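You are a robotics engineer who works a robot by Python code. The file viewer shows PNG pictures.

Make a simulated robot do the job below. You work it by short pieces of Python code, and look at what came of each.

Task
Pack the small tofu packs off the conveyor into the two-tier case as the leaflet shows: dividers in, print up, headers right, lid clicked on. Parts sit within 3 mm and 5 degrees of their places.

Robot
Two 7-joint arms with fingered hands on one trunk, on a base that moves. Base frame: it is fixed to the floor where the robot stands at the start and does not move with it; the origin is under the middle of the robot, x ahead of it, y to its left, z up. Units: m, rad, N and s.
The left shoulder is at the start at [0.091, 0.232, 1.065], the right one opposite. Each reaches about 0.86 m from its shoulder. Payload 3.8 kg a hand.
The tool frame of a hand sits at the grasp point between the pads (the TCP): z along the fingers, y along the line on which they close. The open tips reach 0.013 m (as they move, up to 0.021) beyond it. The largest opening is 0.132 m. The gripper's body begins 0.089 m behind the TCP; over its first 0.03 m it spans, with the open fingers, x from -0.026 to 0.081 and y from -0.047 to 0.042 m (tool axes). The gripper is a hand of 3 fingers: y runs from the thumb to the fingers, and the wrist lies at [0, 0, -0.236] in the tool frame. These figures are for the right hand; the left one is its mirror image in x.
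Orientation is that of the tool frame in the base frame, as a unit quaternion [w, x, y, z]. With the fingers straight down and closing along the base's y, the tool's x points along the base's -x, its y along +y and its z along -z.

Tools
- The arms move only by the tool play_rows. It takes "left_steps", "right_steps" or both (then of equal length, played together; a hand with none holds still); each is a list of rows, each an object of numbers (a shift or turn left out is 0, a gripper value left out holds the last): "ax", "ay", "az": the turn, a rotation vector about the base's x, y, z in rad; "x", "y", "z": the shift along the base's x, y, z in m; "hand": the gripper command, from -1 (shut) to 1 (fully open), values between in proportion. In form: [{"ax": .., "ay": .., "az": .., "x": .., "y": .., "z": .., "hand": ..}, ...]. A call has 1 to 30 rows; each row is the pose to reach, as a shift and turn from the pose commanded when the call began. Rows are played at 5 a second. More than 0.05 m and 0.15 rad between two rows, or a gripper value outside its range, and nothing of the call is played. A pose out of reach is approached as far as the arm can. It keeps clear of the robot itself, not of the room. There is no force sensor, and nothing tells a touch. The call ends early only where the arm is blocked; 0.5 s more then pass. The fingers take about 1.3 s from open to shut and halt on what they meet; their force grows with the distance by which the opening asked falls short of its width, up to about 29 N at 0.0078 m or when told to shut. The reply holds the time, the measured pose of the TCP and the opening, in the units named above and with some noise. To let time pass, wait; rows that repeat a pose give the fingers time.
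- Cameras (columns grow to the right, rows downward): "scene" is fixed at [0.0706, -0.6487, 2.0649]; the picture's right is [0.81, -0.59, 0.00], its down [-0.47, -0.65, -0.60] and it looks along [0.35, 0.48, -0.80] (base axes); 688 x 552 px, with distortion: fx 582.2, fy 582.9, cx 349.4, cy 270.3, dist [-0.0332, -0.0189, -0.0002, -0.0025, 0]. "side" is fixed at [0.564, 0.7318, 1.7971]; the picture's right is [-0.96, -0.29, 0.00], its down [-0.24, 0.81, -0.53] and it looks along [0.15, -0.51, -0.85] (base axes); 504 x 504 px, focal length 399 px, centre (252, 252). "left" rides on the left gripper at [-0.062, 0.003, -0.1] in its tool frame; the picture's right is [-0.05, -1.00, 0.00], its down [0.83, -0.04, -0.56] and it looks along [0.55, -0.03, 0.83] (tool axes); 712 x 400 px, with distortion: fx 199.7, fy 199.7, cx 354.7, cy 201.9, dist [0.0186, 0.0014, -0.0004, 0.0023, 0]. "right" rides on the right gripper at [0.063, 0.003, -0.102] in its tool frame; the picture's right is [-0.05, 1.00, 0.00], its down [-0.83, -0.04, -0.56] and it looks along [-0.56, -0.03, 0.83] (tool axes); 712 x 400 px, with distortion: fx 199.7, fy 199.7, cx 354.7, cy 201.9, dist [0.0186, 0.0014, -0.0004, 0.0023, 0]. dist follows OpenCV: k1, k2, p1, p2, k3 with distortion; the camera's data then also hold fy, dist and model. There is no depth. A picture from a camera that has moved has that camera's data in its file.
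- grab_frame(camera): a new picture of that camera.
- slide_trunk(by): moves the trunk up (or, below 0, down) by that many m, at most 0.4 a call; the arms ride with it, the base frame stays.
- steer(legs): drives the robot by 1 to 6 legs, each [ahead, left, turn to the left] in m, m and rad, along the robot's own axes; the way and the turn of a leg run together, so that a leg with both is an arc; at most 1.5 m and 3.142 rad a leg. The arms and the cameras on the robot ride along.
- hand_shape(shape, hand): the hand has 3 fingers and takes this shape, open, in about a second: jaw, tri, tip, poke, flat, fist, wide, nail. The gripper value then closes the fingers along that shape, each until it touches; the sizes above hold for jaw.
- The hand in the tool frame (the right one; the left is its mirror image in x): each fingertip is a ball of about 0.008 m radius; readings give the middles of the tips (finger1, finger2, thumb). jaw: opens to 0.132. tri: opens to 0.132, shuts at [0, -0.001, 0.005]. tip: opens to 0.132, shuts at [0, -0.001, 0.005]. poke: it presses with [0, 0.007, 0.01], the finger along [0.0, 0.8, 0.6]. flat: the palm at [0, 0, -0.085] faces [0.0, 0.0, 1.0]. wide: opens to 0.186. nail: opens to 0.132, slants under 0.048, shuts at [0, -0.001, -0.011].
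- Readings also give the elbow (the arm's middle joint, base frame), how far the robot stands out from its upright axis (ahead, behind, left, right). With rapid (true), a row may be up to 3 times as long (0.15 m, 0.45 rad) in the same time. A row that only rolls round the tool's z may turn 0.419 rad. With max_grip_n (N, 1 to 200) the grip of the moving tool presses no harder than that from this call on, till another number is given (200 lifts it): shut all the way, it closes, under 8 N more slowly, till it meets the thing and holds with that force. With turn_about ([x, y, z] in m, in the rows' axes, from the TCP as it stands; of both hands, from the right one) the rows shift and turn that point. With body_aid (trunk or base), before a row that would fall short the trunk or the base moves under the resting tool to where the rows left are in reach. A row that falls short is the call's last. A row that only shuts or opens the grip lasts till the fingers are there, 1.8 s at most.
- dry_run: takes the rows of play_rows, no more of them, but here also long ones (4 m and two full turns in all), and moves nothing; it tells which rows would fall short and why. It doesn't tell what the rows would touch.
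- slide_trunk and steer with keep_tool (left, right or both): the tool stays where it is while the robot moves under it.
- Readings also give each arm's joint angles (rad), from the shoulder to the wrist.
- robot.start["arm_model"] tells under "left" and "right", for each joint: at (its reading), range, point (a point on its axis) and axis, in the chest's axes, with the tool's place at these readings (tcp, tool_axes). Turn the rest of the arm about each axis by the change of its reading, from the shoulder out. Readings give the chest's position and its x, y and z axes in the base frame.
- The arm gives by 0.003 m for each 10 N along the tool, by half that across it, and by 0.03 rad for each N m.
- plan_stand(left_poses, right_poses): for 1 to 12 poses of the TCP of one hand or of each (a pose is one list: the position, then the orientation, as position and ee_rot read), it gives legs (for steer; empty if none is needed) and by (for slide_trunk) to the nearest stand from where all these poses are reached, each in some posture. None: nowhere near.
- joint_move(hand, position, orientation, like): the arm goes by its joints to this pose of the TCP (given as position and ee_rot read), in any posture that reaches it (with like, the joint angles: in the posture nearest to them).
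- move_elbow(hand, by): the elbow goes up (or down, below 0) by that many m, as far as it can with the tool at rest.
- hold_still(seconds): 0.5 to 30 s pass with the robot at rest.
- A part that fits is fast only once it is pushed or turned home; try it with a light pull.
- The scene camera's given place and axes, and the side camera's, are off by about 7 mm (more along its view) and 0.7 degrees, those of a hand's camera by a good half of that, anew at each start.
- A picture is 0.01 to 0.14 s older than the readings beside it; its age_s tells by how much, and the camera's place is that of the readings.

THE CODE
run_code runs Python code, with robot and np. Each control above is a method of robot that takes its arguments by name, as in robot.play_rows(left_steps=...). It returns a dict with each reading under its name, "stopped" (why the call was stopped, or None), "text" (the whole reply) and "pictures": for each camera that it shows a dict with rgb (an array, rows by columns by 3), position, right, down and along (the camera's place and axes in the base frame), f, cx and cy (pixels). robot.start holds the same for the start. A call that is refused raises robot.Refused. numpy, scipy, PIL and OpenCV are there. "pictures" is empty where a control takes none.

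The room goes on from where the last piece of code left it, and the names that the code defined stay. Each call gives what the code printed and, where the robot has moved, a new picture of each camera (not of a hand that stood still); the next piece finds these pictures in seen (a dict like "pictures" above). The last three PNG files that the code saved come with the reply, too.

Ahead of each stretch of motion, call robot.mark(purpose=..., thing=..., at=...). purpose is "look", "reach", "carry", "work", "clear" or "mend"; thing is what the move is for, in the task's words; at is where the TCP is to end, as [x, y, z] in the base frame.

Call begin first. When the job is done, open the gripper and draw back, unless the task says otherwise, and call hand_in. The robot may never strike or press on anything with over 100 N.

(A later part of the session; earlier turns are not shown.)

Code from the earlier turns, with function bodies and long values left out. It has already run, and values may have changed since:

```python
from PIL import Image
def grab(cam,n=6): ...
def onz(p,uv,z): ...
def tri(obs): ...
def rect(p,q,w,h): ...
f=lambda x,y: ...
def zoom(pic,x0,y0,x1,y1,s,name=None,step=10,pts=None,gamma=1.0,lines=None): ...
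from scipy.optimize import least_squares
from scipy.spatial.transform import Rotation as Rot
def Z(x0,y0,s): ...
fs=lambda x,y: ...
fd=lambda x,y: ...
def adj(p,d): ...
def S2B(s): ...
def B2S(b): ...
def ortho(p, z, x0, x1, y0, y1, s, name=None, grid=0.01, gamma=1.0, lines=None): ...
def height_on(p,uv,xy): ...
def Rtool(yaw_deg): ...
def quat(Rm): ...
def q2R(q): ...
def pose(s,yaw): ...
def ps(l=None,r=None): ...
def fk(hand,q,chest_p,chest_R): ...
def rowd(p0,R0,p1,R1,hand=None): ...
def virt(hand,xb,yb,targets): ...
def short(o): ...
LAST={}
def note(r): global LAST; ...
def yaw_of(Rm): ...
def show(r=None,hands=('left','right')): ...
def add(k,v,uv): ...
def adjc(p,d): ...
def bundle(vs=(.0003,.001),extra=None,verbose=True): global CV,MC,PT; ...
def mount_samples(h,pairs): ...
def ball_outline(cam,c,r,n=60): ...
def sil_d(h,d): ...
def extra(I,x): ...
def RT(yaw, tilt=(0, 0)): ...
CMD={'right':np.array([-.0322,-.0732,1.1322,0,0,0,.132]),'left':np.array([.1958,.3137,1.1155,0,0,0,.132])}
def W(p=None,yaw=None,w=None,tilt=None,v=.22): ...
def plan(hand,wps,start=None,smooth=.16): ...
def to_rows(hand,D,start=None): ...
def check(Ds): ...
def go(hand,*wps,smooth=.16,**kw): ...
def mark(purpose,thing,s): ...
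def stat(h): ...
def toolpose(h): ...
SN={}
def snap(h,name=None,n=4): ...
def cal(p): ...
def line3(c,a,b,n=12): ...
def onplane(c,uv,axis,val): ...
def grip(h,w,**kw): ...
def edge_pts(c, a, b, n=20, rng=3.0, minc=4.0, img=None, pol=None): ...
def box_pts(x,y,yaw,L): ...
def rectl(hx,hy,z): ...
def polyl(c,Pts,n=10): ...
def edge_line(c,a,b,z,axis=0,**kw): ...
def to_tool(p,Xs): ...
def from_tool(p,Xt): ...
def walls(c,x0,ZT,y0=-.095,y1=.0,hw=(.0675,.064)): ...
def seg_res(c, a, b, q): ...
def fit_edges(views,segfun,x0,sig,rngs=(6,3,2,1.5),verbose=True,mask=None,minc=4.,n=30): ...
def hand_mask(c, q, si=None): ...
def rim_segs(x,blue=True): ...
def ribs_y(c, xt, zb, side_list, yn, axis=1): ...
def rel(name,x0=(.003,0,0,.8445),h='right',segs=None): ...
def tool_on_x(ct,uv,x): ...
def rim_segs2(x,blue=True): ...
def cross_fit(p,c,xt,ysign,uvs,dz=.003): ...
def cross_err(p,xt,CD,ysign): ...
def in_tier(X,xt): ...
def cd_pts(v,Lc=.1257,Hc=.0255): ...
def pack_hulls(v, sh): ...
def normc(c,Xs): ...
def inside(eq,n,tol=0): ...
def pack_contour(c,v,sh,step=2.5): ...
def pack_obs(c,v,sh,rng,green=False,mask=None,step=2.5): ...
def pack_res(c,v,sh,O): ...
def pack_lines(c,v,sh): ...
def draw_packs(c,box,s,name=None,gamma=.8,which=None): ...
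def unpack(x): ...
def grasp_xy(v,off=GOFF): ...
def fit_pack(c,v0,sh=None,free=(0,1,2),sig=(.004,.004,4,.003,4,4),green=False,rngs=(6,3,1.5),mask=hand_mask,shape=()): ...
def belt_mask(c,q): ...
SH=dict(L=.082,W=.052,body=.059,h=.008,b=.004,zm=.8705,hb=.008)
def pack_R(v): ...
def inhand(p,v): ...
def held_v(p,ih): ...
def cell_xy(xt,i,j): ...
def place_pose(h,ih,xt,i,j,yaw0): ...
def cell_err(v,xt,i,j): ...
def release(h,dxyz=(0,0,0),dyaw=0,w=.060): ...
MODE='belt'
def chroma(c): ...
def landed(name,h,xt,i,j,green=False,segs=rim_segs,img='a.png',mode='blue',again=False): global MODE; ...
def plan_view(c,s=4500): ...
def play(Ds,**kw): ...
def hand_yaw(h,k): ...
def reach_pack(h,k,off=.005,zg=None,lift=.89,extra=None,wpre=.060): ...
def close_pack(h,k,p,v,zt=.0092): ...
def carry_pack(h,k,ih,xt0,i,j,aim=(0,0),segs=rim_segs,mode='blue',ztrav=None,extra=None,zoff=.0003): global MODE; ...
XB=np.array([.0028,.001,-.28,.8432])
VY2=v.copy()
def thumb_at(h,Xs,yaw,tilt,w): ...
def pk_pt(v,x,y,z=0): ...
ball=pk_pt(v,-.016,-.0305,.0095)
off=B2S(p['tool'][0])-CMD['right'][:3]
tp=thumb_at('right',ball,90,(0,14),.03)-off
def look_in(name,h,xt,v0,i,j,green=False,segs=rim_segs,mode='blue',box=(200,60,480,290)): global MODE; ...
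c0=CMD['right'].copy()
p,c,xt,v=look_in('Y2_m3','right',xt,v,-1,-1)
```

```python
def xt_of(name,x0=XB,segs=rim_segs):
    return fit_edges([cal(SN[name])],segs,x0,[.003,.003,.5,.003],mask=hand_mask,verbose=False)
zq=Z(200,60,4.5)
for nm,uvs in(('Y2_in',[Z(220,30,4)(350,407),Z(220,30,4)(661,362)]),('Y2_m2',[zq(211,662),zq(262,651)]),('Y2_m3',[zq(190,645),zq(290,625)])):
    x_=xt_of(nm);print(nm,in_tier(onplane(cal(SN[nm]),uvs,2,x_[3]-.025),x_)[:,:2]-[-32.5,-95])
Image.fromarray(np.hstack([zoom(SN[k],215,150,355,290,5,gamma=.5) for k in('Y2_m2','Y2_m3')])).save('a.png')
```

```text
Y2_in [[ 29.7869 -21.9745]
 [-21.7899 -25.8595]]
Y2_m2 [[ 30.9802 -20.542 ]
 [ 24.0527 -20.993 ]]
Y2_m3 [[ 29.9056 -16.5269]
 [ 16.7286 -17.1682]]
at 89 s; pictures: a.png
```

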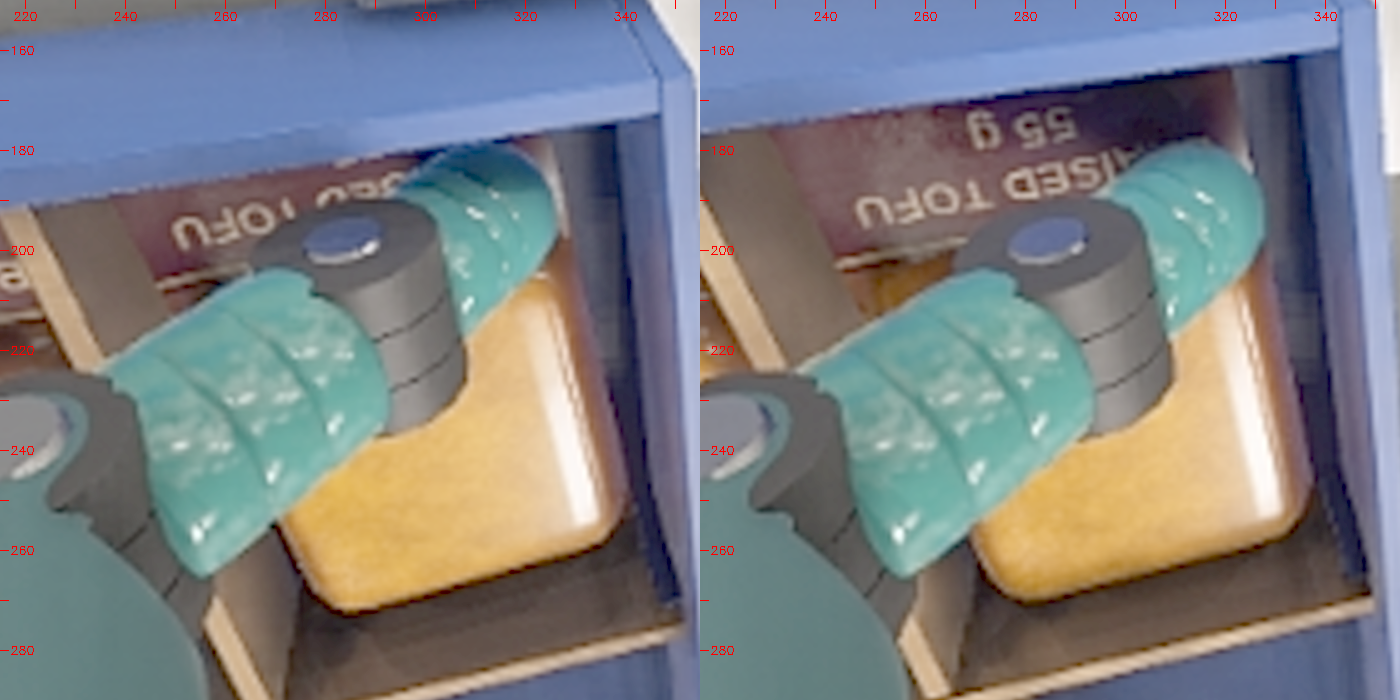

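```python
print(B2S(LAST['left_position']),CMD['left'])
tl=np.array([-.028,.052,.885])
mark('mend','yellow tofu pack',tl)
D=plan('left',[W([.02,.10,.93],-170),W(tl,-180,v=.12)]);check({'left':D});print(len(D))
play({'left':D});stat('left')
pl=snap('left','L1');cl=cal(pl)
xl=fit_edges([cl],rim_segs2,XB,[.004,.004,.7,.004],mask=hand_mask);print(xl)
zoom(pl,300,60,712,330,3.3,'a.png',gamma=.6,lines=sum([polyl(cl,[a_,b_],40) for a_,b_,_ in rim_segs(xl)],[]));
```

```text
[0.1958 0.313  1.1157] [0.1958 0.3137 1.1155 0.     0.     0.     0.132 ]
27
t 95.2 left cmd [  -0.028    0.052    0.885 -180.       0.       0.       0.132] err mm [-0.7  0.8 -0.5] deg [-0.11 -0.12  0.28] w 0.1321 
  tips [[-0.0125, 0.0745, 0.0048], [0.0115, 0.0741, 0.0053], [-0.0003, -0.0746, 0.004]] q [2.194, 0.902, -1.251, 2.405, -1.311, 1.508, -2.716] chest z 1.0469
snap L1 read [-0.7  0.8 -0.5] [-0.11 -0.12  0.28] cam [-2.2  1.1 -0.2] [-0.11 -0.2   0.37]
  segs [(0, 22, 0.09), (1, 18, 0.05), (2, 22, 0.08), (3, 19, 0.0), (4, 18, -0.09), (5, 29, 0.0), (6, 24, -0.12)]
[ 0.0014  0.0009 -0.2885  0.8429]
at 95 s; pictures: scene, left, side, a.png
```

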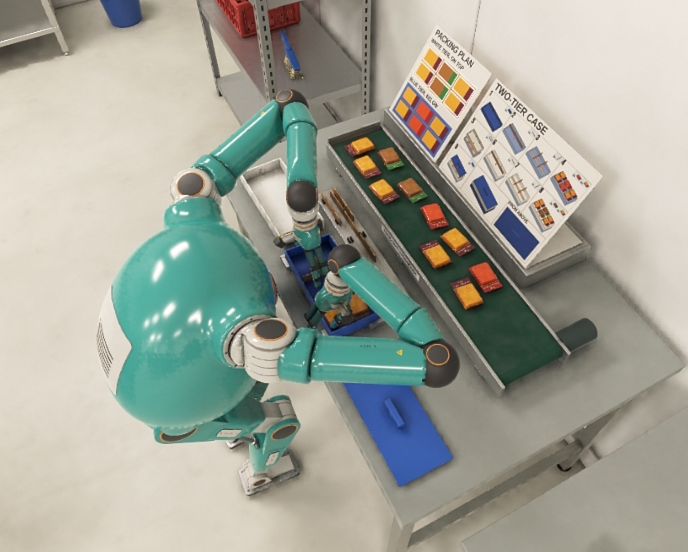

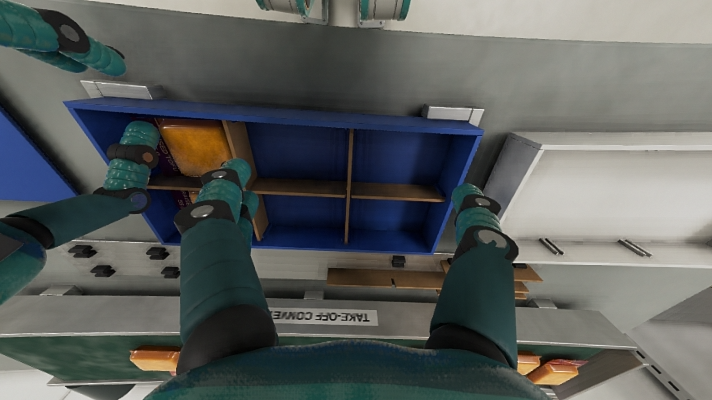

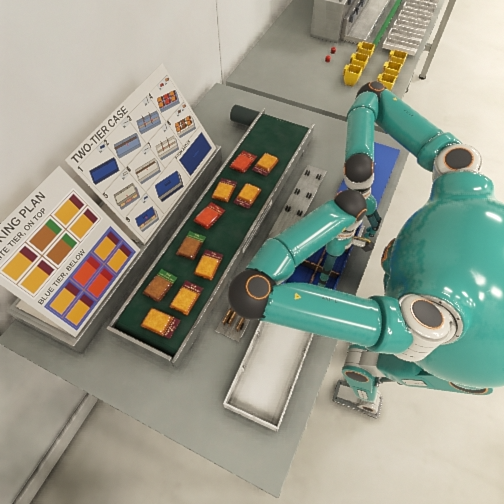

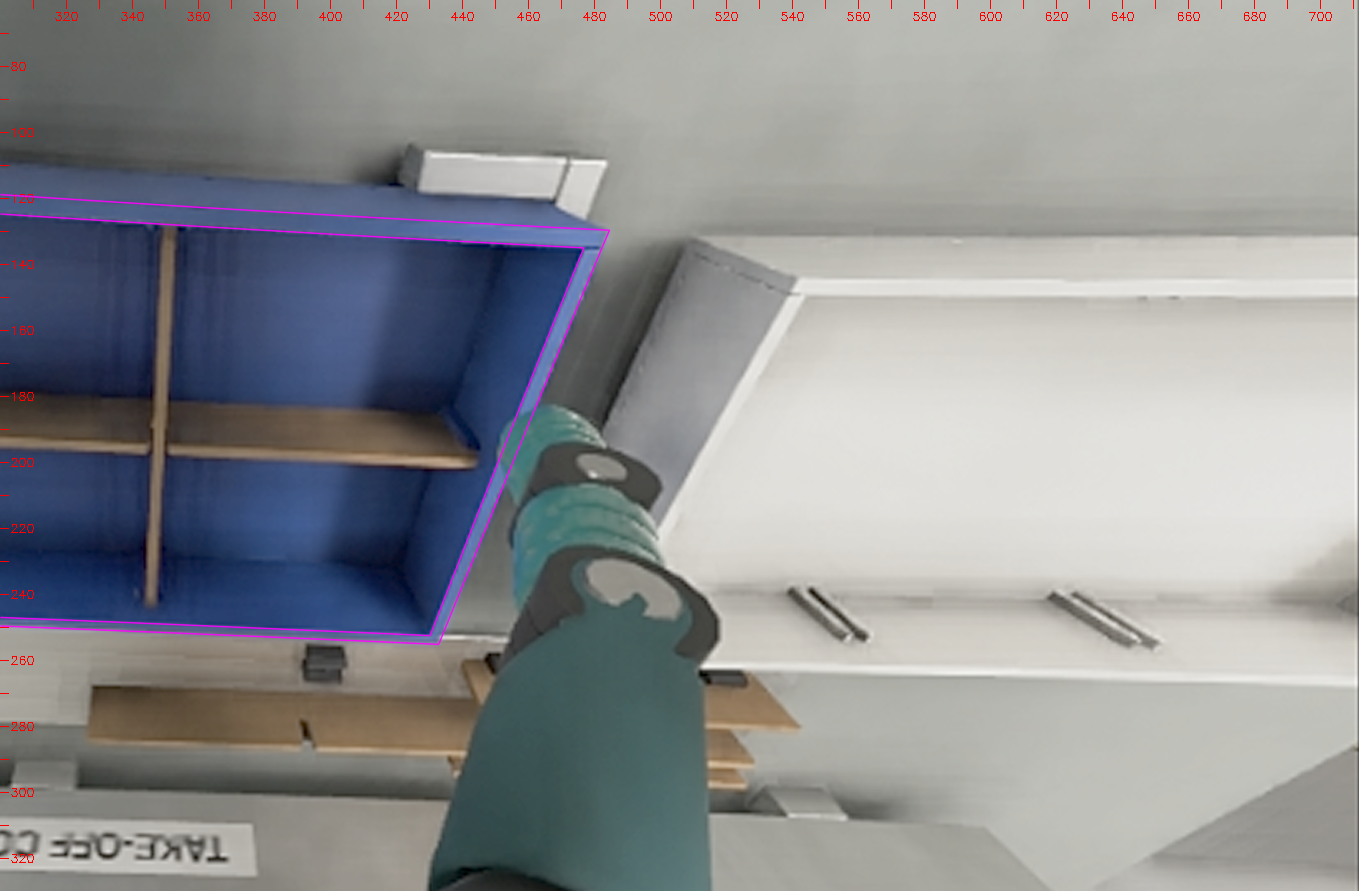

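```python
pl=snap('left','L2');cl=cal(pl)
pr=snap('right','R2x');cr=cal(pr)
zoom(pl,0,0,712,400,2,'a.png',gamma=.7,step=50)
zoom(pr,0,0,712,400,2,'b.png',gamma=.7,step=50)
ps=grab('side');zoom(ps,0,0,504,504,2,'c.png',step=50)
```

```text
snap L2 read [-0.7  0.8 -0.5] [-0.11 -0.12  0.28] cam [-2.2  1.1 -0.2] [-0.11 -0.2   0.37]
snap R2x read [ 2.3 -0.4 -0. ] [ 0.05 -0.15  0.01] cam [ 2.6 -0.6  1.1] [ 0.1  -0.18 -0.12]
at 95 s; pictures: a.png, b.png, c.png
```

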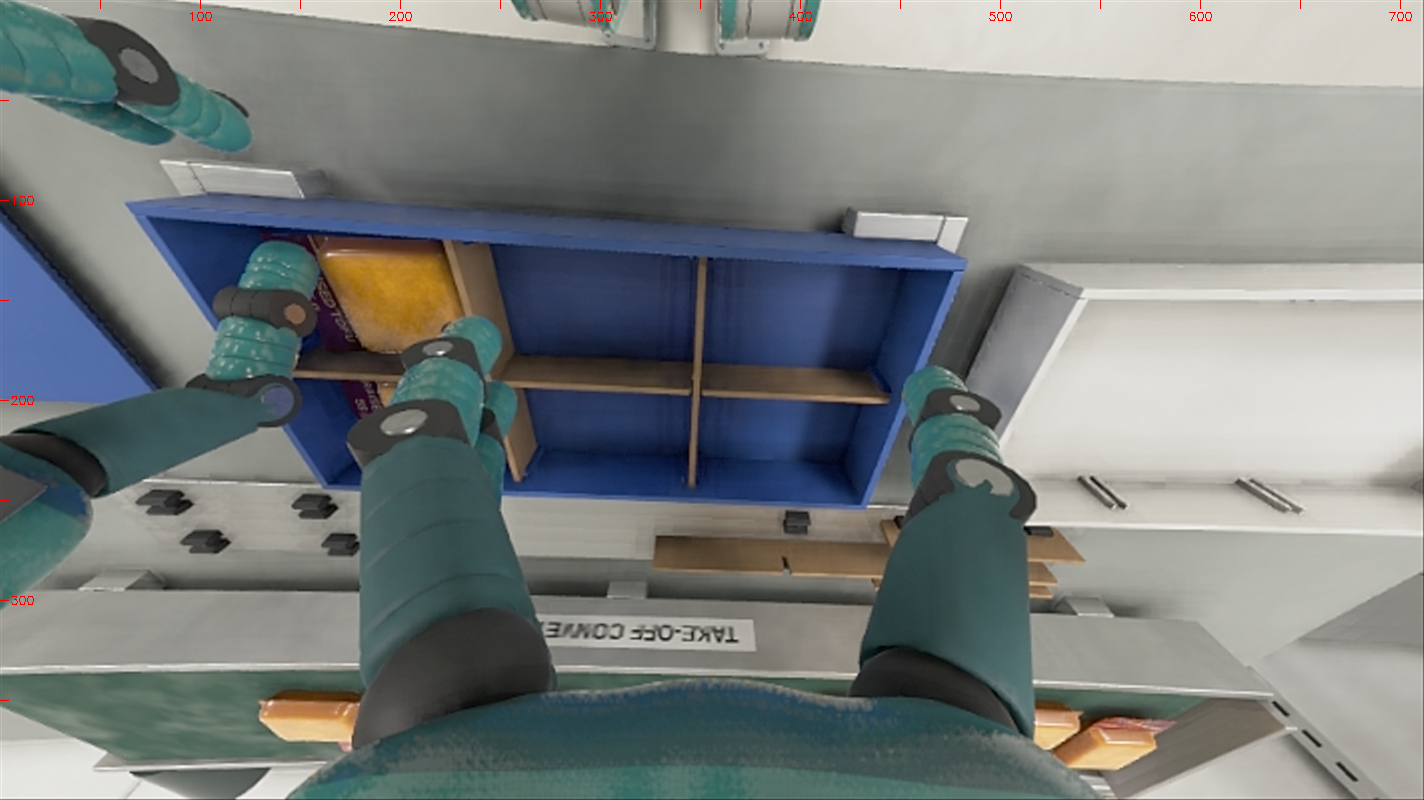

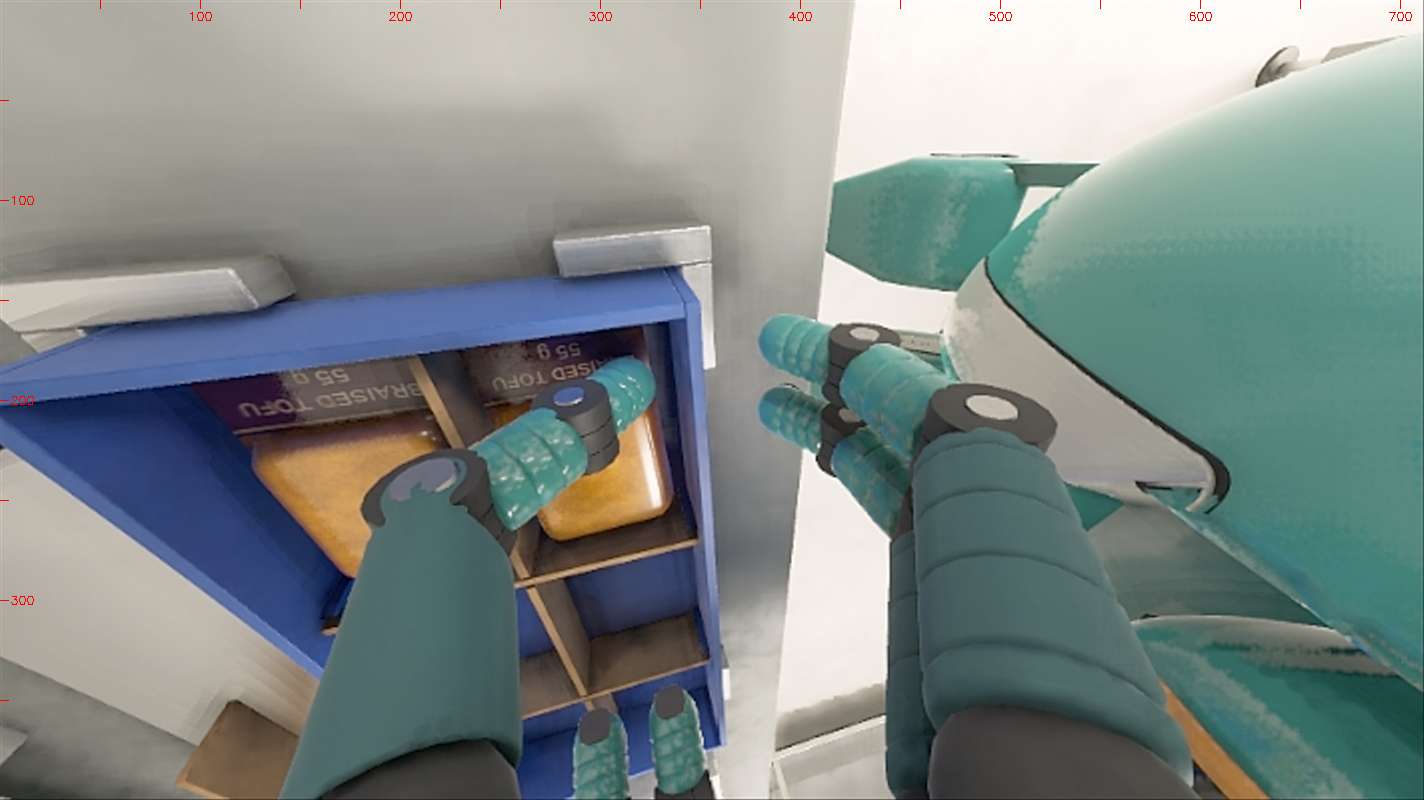

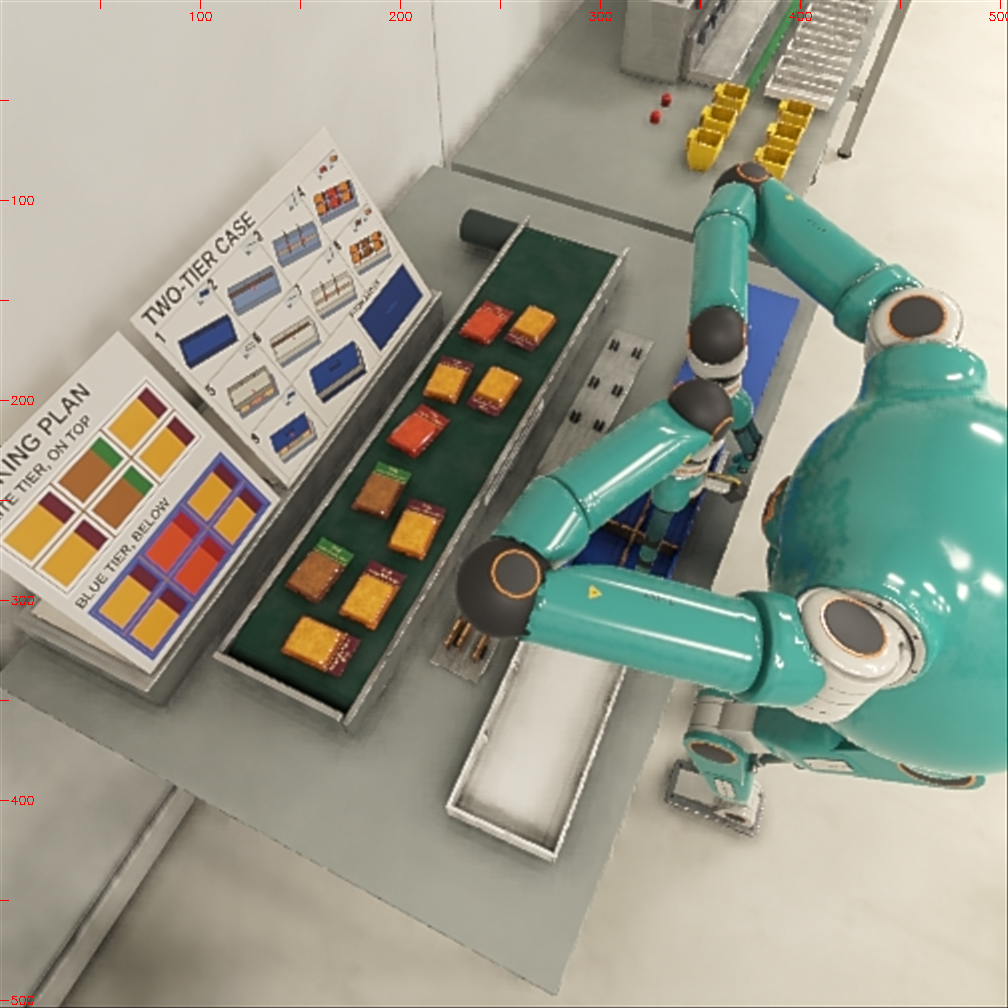

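```python
xl=fit_edges([cl],rim_segs2,XB,[.003,.003,.5,.003],mask=hand_mask);print(xl)
xr=fit_edges([cr],rim_segs,XB,[.003,.003,.5,.003],mask=hand_mask);print(xr)
MODE='blue'
for c_,x_,nm,p_,box in [(cl,xl,'a.png',pl,(120,90,280,210)),(cr,xr,'b.png',pr,(210,140,370,300))]:
    xy=cell_xy(x_,-1,-1)
    v,n,e=fit_pack(c_,[xy[0]+.0025,xy[1]+.003,x_[2]+2.5,x_[3]-.025],free=range(3),rngs=(4,2,1.5));print(n,e);cell_err(v,x_,-1,-1)
    zoom(p_,*box,7,nm,gamma=.6,lines=pack_lines(c_,v,SH))
MODE='belt'
```

```text
  segs [(0, 22, 0.1), (1, 18, 0.05), (2, 22, 0.09), (3, 21, 0.01), (4, 18, -0.08), (5, 29, 0.0), (6, 24, -0.11)]
[ 0.0014  0.0009 -0.2886  0.8429]
  segs [(0, 9, 0.05), (2, 30, 0.16), (3, 3, 0.68), (4, 10, -0.11), (5, 29, 0.06), (6, 22, -0.43), (7, 3, 0.69)]
[ 0.0029  0.0006 -0.3653  0.8437]
48 0.14562754297329633
   pack offset mm x 2.9 y 5.0, seam z -25.0, yaw 1.1 []
48 0.09597188221755446
   pack offset mm x 2.9 y 2.6, seam z -25.0, yaw 2.3 []
at 95 s; pictures: a.png, b.png
```

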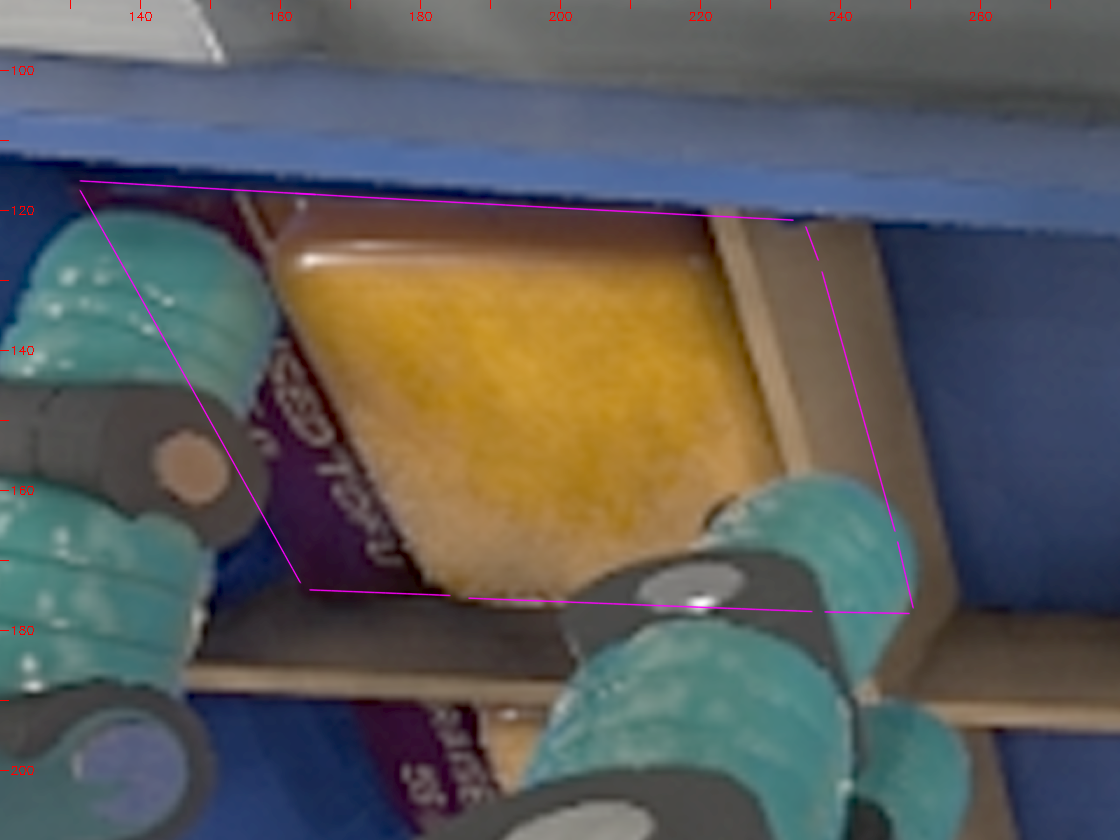

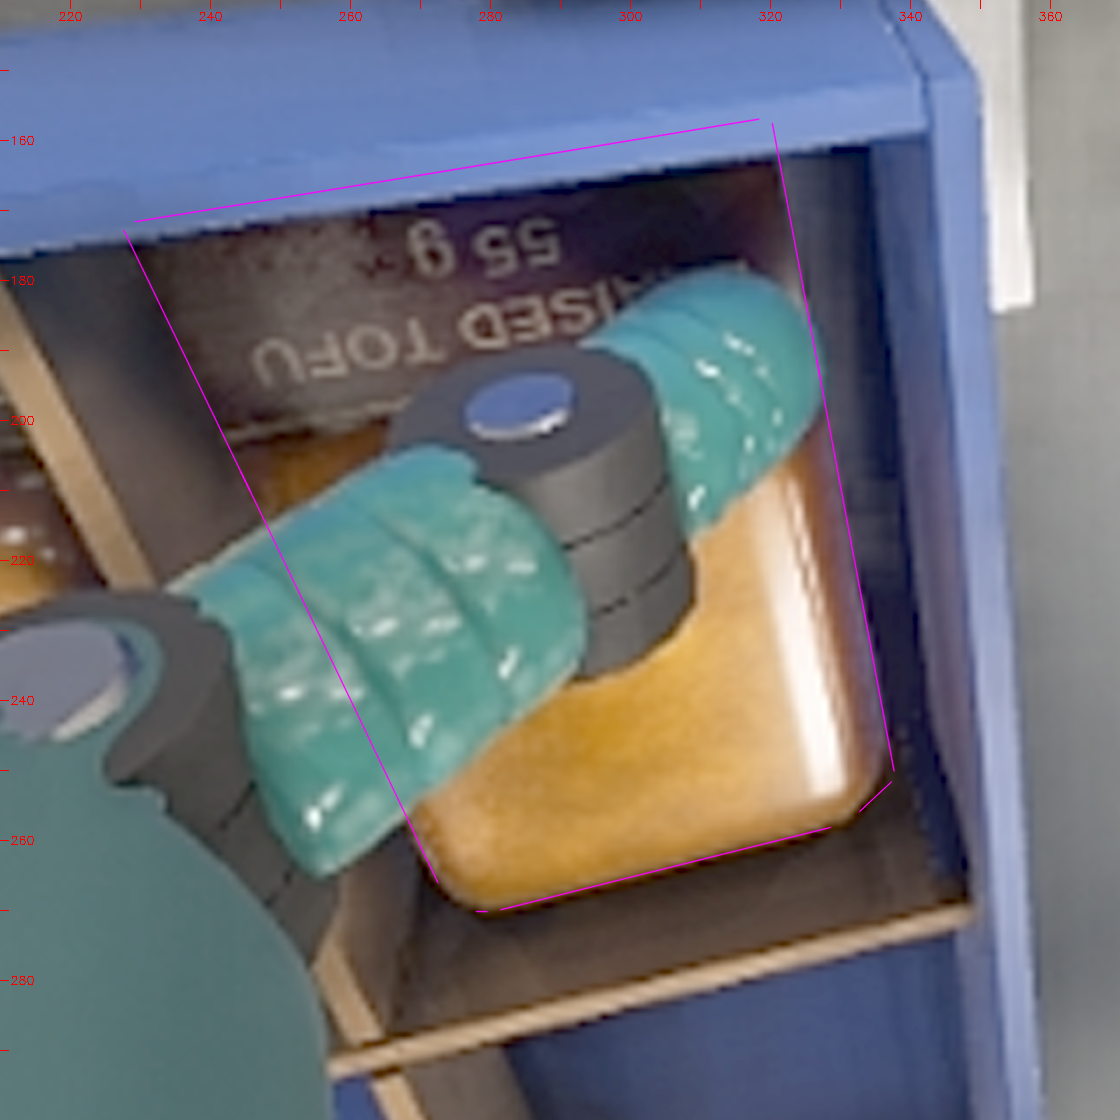

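```python
mark('mend','yellow tofu pack',[-.0682,-.1228,.8352])
Dr=plan('right',[W([-.0682,-.1228,.8385],v=.03),W([-.0682,-.1228,.8352],v=.015)],smooth=.1)
Dl=plan('left',[W([-.026,.036,.858],v=.06),W([-.026,.033,.8497],v=.04)],smooth=.1)
Ds={'right':Dr,'left':Dl};check(Ds);play(Ds);stat('right');stat('left')
pl=snap('left','L3');cl=cal(pl);pr=snap('right','R3x');cr=cal(pr)
xl=fit_edges([cl],rim_segs2,XB,[.003,.003,.5,.003],mask=hand_mask);print(xl)
xr=fit_edges([cr],rim_segs,XB,[.003,.003,.5,.003],mask=hand_mask);print(xr)
zoom(pl,60,40,300,220,5,'a.png',gamma=.6);zoom(pr,200,150,400,350,5,'b.png',gamma=.6)
```

```text
t 96.9 right cmd [-0.0682 -0.1228  0.8352 90.      0.     14.      0.03  ] err mm [2.5 0.3 2.1] deg [ 0.12 -0.22 -0.16] w 0.0279 
  tips [[0.0117, 0.0235, 0.0063], [-0.0124, 0.0237, 0.0046], [0.0001, -0.0239, 0.0051]] q [1.819, 1.112, -1.117, 2.512, 1.864, -1.55, -1.325] chest z 1.0469
t 96.9 left cmd [  -0.026     0.033     0.8497 -180.        0.        0.        0.132 ] err mm [-0.7 -0.5 -0.6] deg [ 0.    0.   -0.29] w 0.1321 
  tips [[-0.0125, 0.0745, 0.0048], [0.0115, 0.0741, 0.0053], [-0.0003, -0.0746, 0.004]] q [2.136, 0.808, -1.321, 2.365, -1.435, 1.485, -2.69] chest z 1.0469
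snap L3 read [-0.7 -0.5 -0.6] [ 0.    0.   -0.29] cam [-1.5 -1.8  1.2] [-0.07 -0.16 -0.16]
snap R3x read [2.5 0.3 2.1] [ 0.12 -0.22 -0.16] cam [ 2.4 -1.   1.7] [ 0.04 -0.17 -0.05]
  segs [(0, 19, 0.08), (1, 18, 0.05), (2, 14, 0.12), (3, 19, 0.0), (4, 17, -0.09), (5, 30, -0.0), (6, 12, -0.12)]
[ 0.      0.0003 -0.4013  0.8439]
  segs [(0, 10, 0.09), (2, 30, 0.22), (4, 9, -0.15), (5, 30, 0.06), (6, 21, -0.31)]
[ 0.0027  0.0011 -0.4072  0.8442]
at 97 s; pictures: scene, right, left, side, a.png, b.png
```

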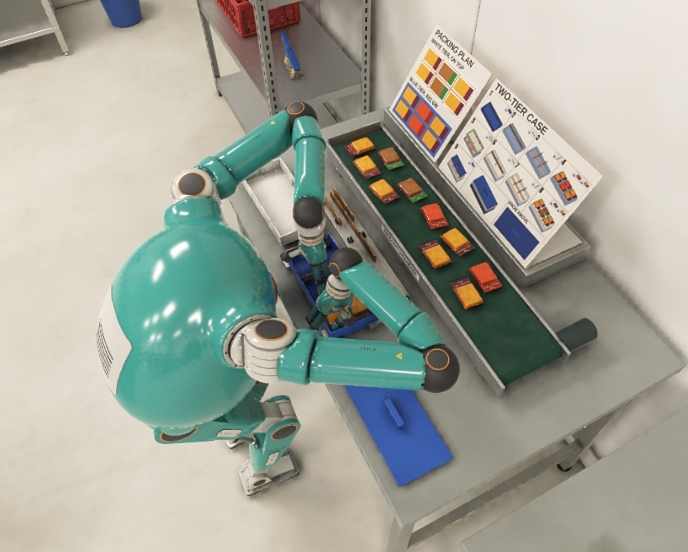

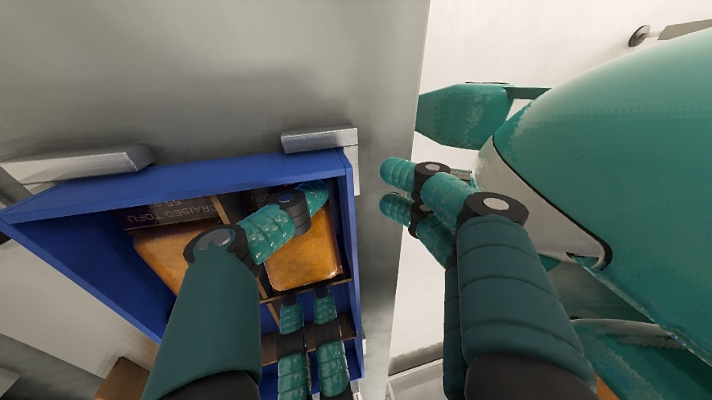

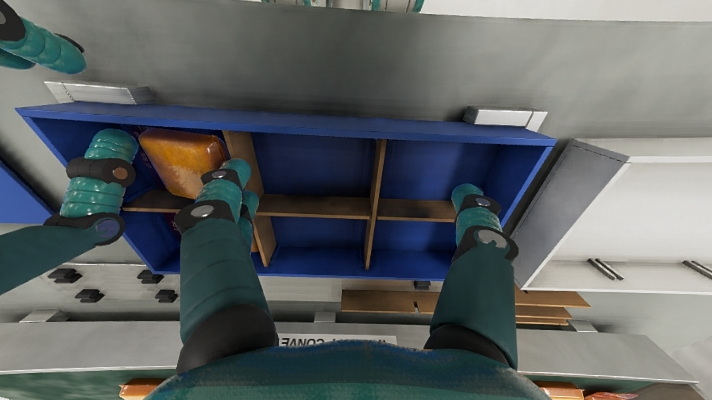

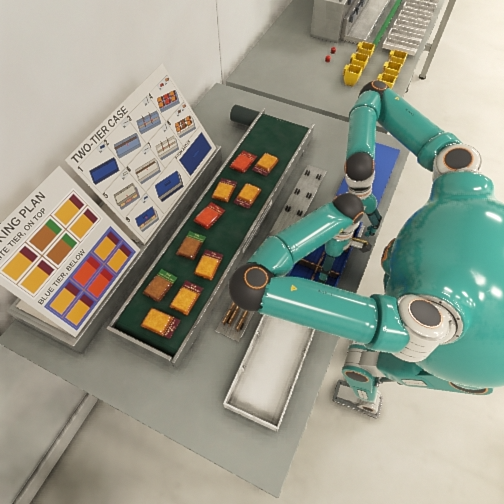

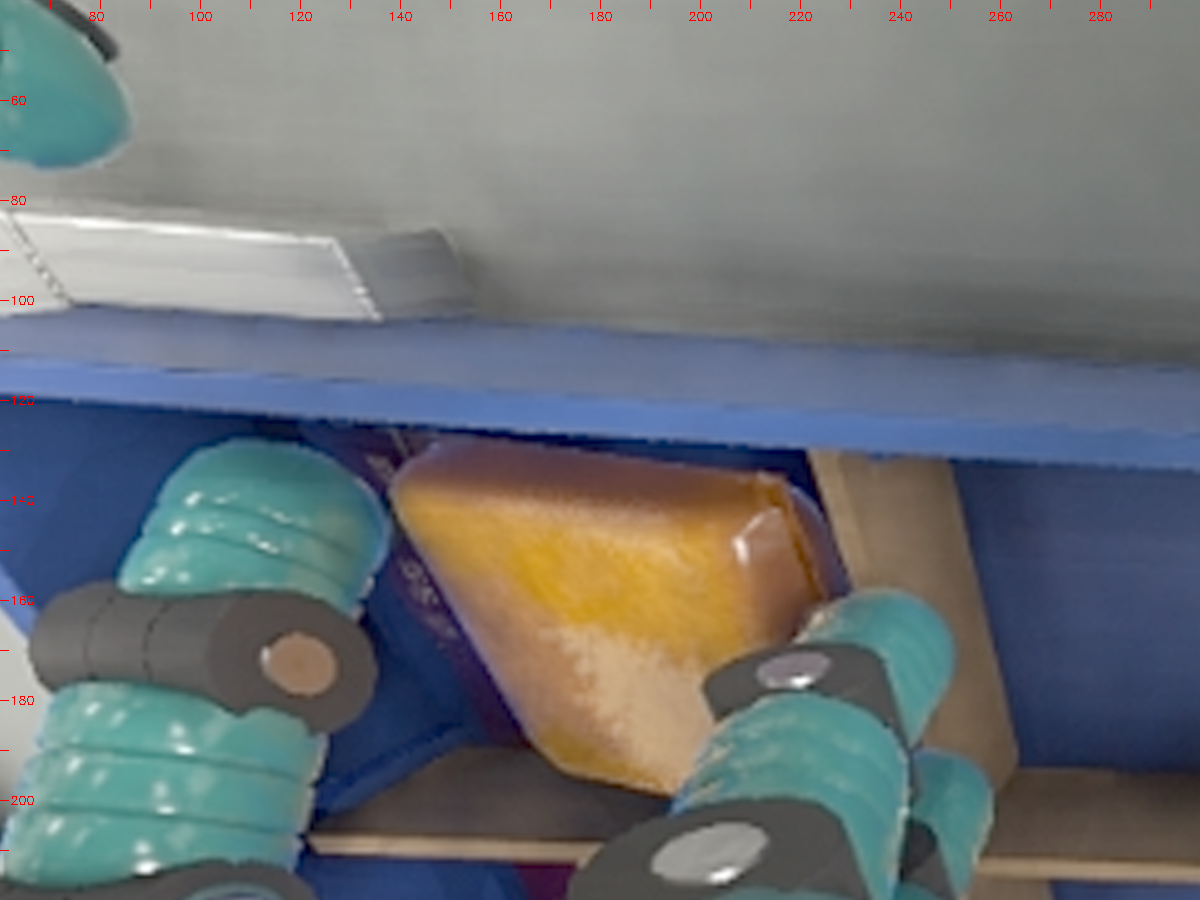

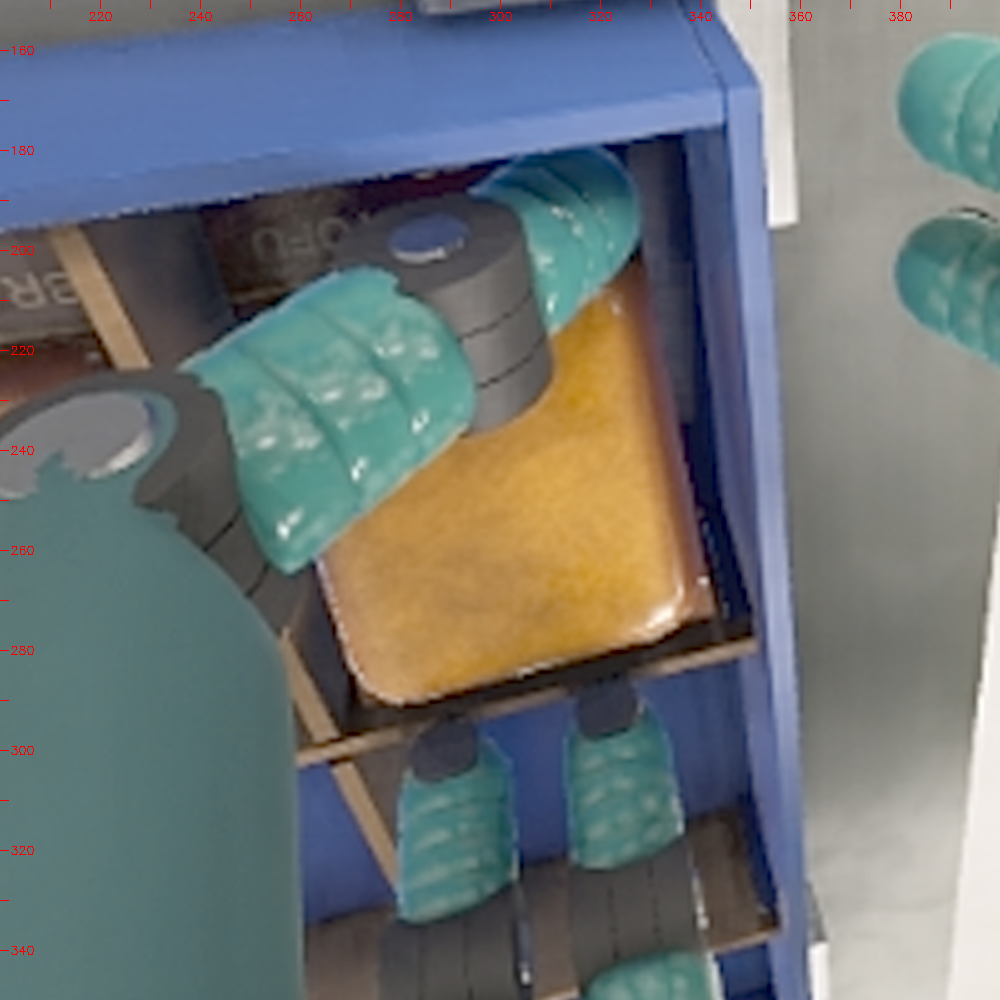

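```python
def tipped(xt,dx,dy,yaw,ang):
    # pack resting on the body's front lower edge, tail raised by ang
    xy=box_pts(xt[0],xt[1],xt[2],[[-.0325+dx,-.095+dy,0]])[0,:2];yw=xt[2]+yaw
    piv=np.array([0,-.0175,-.009]);Rz=Rot.from_euler('z',yw,degrees=True);Rx=Rot.from_euler('x',ang,degrees=True)
    o=np.r_[xy,xt[3]-.025]+Rz.apply(piv-Rx.apply(piv));return np.array([o[0],o[1],yw,o[2],0,ang])
def fit_tip(views,z0):
    z=np.array(z0,float);global MODE;MODE='blue'
    for rg in (4,2.5,1.5):
        Ob=[pack_obs(c,tipped(x,*z),SH,rg,False,hand_mask) for c,x in views]
        f=lambda u:np.concatenate([pack_res(c,tipped(x,*(np.array(z0)+u*[.004,.004,4,6])),SH,o)/.4 for (c,x),o in zip(views,Ob)]+[u])
        so=least_squares(f,(z-z0)/[.004,.004,4,6],loss='cauchy');z=np.array(z0)+so.x*[.004,.004,4,6]
    MODE='belt';return z
z=fit_tip([(cl,xl),(cr,xr)],[.0029,.003,2.3,13]);print(z)
zoom(pl,100,100,270,220,7,'a.png',gamma=.6,lines=pack_lines(cl,tipped(xl,*z),SH));zoom(pr,220,160,370,320,7,'b.png',gamma=.6,lines=pack_lines(cr,tipped(xr,*z),SH))
H=pack_hulls(tipped(xl,*z),SH)[0];Ht=in_tier(H,xl);print(Ht[np.argsort(-Ht[:,1])[:16]].round(1))
print('left tips',in_tier(from_tool(pl,LAST['left_fingertips']),xl).round(1));print('right tips',in_tier(from_tool(pr,LAST['right_fingertips']),xr).round(1))
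```

```text
[ 0.0026  0.0039  1.874  15.4241]
[[  -5.1  -53.7   -9.8]
 [ -57.1  -55.4   -9.8]
 [ -12.5  -55.9  -19.6]
 [ -10.4  -56.7  -19.9]
 [ -49.5  -57.1  -19.6]
 [ -51.6  -58.1  -19.9]
 [  -9.4  -58.7  -20.4]
 [ -52.4  -60.1  -20.4]
 [ -12.4  -60.7   -2.3]
 [ -10.2  -61.5   -2.5]
 [ -49.3  -61.9   -2.3]
 [ -51.4  -62.8   -2.5]
 [  -9.3  -63.5   -3.1]
 [ -52.2  -64.9   -3.1]
 [  -8.  -102.9  -32.6]
 [ -51.  -104.3  -32.6]]
left tips [[-39.6 -43.2   1.3]
 [-15.6 -42.7   0.8]
 [-27.9 106.    2. ]]
right tips [[ -91.8 -136.6   -7.6]
 [ -91.7 -112.5   -5.9]
 [ -45.5 -124.8  -17.7]]
at 97 s; pictures: a.png, b.png
```

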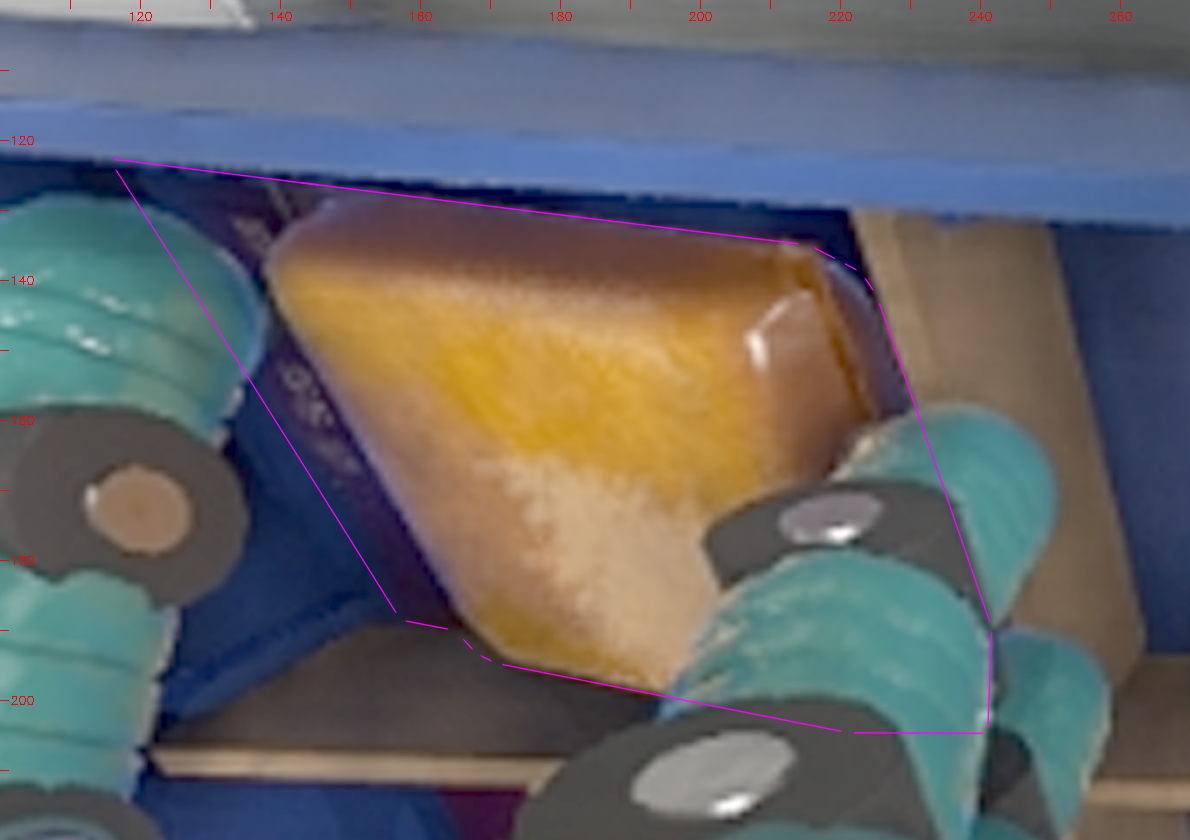

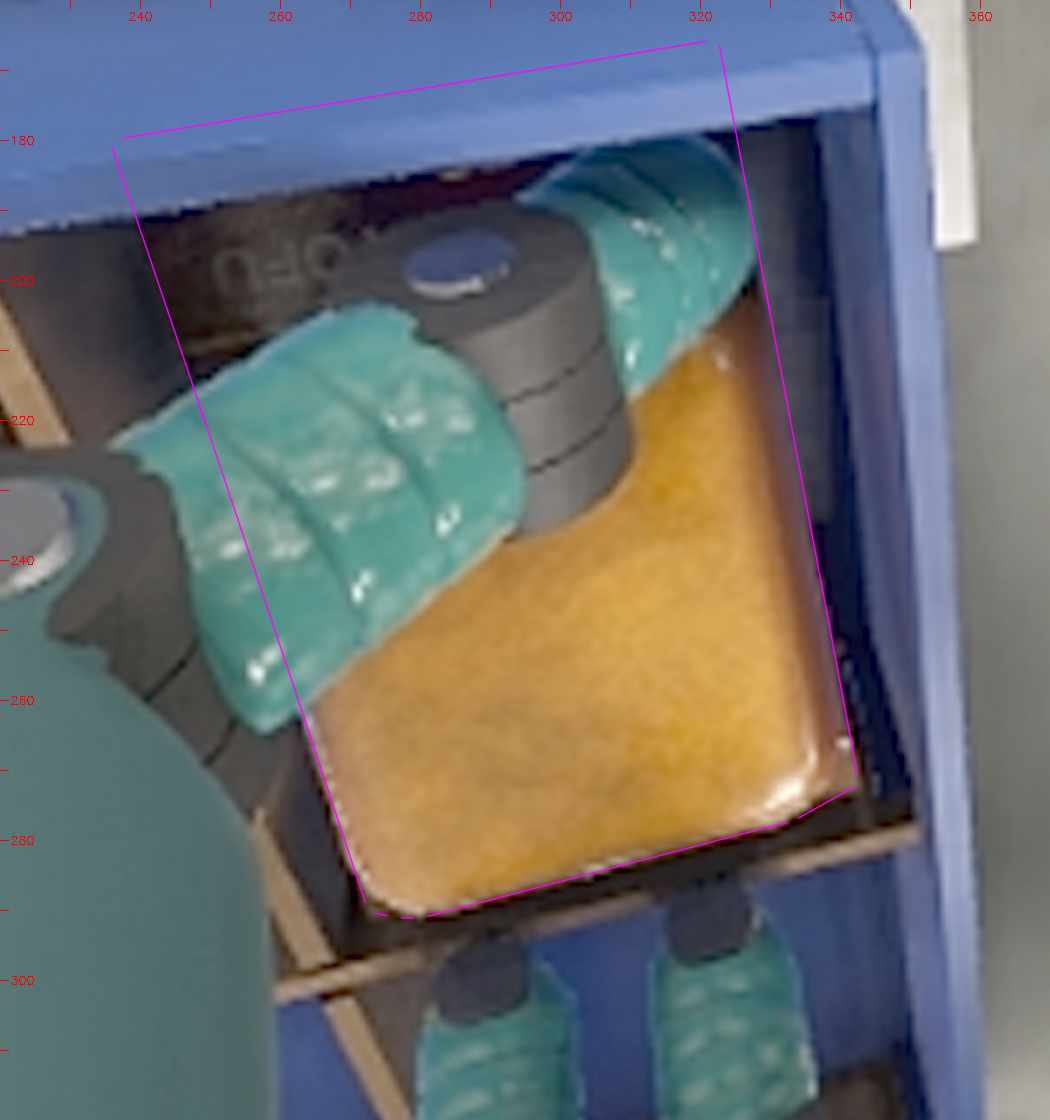

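```python
mark('mend','yellow tofu pack',[-.0285,.0218,.8497])
r0=CMD['right'].copy();l0=CMD['left'].copy()
def row(c,d): 
    n=c.copy();n[:3]+=np.array(d)*1e-3;return n
Dl=np.array([row(l0,d) for d in [(0,-3,0),(0,-6,0),(0,-8,0),(-.8,-9,0),(-1.7,-10.1,0),(-2.5,-11.2,0)]])
Dr=np.array([row(r0,d) for d in [(0,0,.3),(0,0,.6),(0,0,.6),(-.8,-1,.6),(-1.7,-2.1,.6),(-2.5,-3.2,.6)]])
play({'left':Dl,'right':Dr});stat('right');stat('left')
def both(tag,z0):
    global pl,cl,pr,cr,xl,xr
    pl=snap('left','L'+tag);cl=cal(pl);pr=snap('right','Rx'+tag);cr=cal(pr)
    xl=fit_edges([cl],rim_segs2,XB,[.003,.003,.5,.003],mask=hand_mask,verbose=False);print(xl)
    xr=fit_edges([cr],rim_segs,XB,[.003,.003,.5,.003],mask=hand_mask,verbose=False);print(xr)
    z=fit_tip([(cl,xl),(cr,xr)],z0);print('pack',z)
    zoom(pl,100,100,270,220,7,'a.png',gamma=.6,lines=pack_lines(cl,tipped(xl,*z),SH));zoom(pr,220,160,370,320,7,'b.png',gamma=.6,lines=pack_lines(cr,tipped(xr,*z),SH))
    print('left tips',in_tier(from_tool(pl,LAST['left_fingertips']),xl).round(1));print('right tips',in_tier(from_tool(pr,LAST['right_fingertips']),xr).round(1));return z
z=both('4',[.0015,.002,1.9,15])
```

```text
t 98.5 right cmd [-0.0707 -0.126   0.8358 90.      0.     14.      0.03  ] err mm [ 1.9 -1.1  1.3] deg [ 0.19 -0.14 -0.17] w 0.0287 
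  tips [[0.0117, 0.0235, 0.0063], [-0.0124, 0.0237, 0.0046], [0.0001, -0.0239, 0.0051]] q [1.501, 0.941, -0.759, 2.512, 1.822, -1.857, -1.239] chest z 1.0493
t 98.5 left cmd [  -0.0285    0.0218    0.8497 -180.        0.        0.        0.132 ] err mm [ 1.1 -0.9 -0.9] deg [ 0.    0.   -0.29] w 0.1321 
  tips [[-0.0125, 0.0745, 0.0048], [0.0115, 0.0741, 0.0053], [-0.0003, -0.0746, 0.004]] q [2.157, 0.77, -1.342, 2.344, -1.438, 1.468, -2.67] chest z 1.0493
snap L4 read [ 1.1 -0.9 -0.9] [ 0.    0.   -0.29] cam [-0.7 -1.3  0.6] [-0.05 -0.25 -0.14]
snap Rx4 read [ 1.9 -1.1  1.3] [ 0.19 -0.14 -0.17] cam [2.6 0.3 1.4] [ 0.26 -0.06 -0.11]
[ 0.0018  0.0005 -0.3918  0.8434]
[ 0.0028  0.0009 -0.4106  0.8437]
pack [ 0.0027  0.002  -0.5205 11.5904]
left tips [[-42.5 -54.5   1.4]
 [-18.5 -54.    0.9]
 [-30.8  94.6   2.1]]
right tips [[ -94.7 -139.6   -7.1]
 [ -94.6 -115.5   -5.3]
 [ -48.4 -127.7  -17.3]]
at 98 s; pictures: scene, right, left, side, a.png, b.png
```

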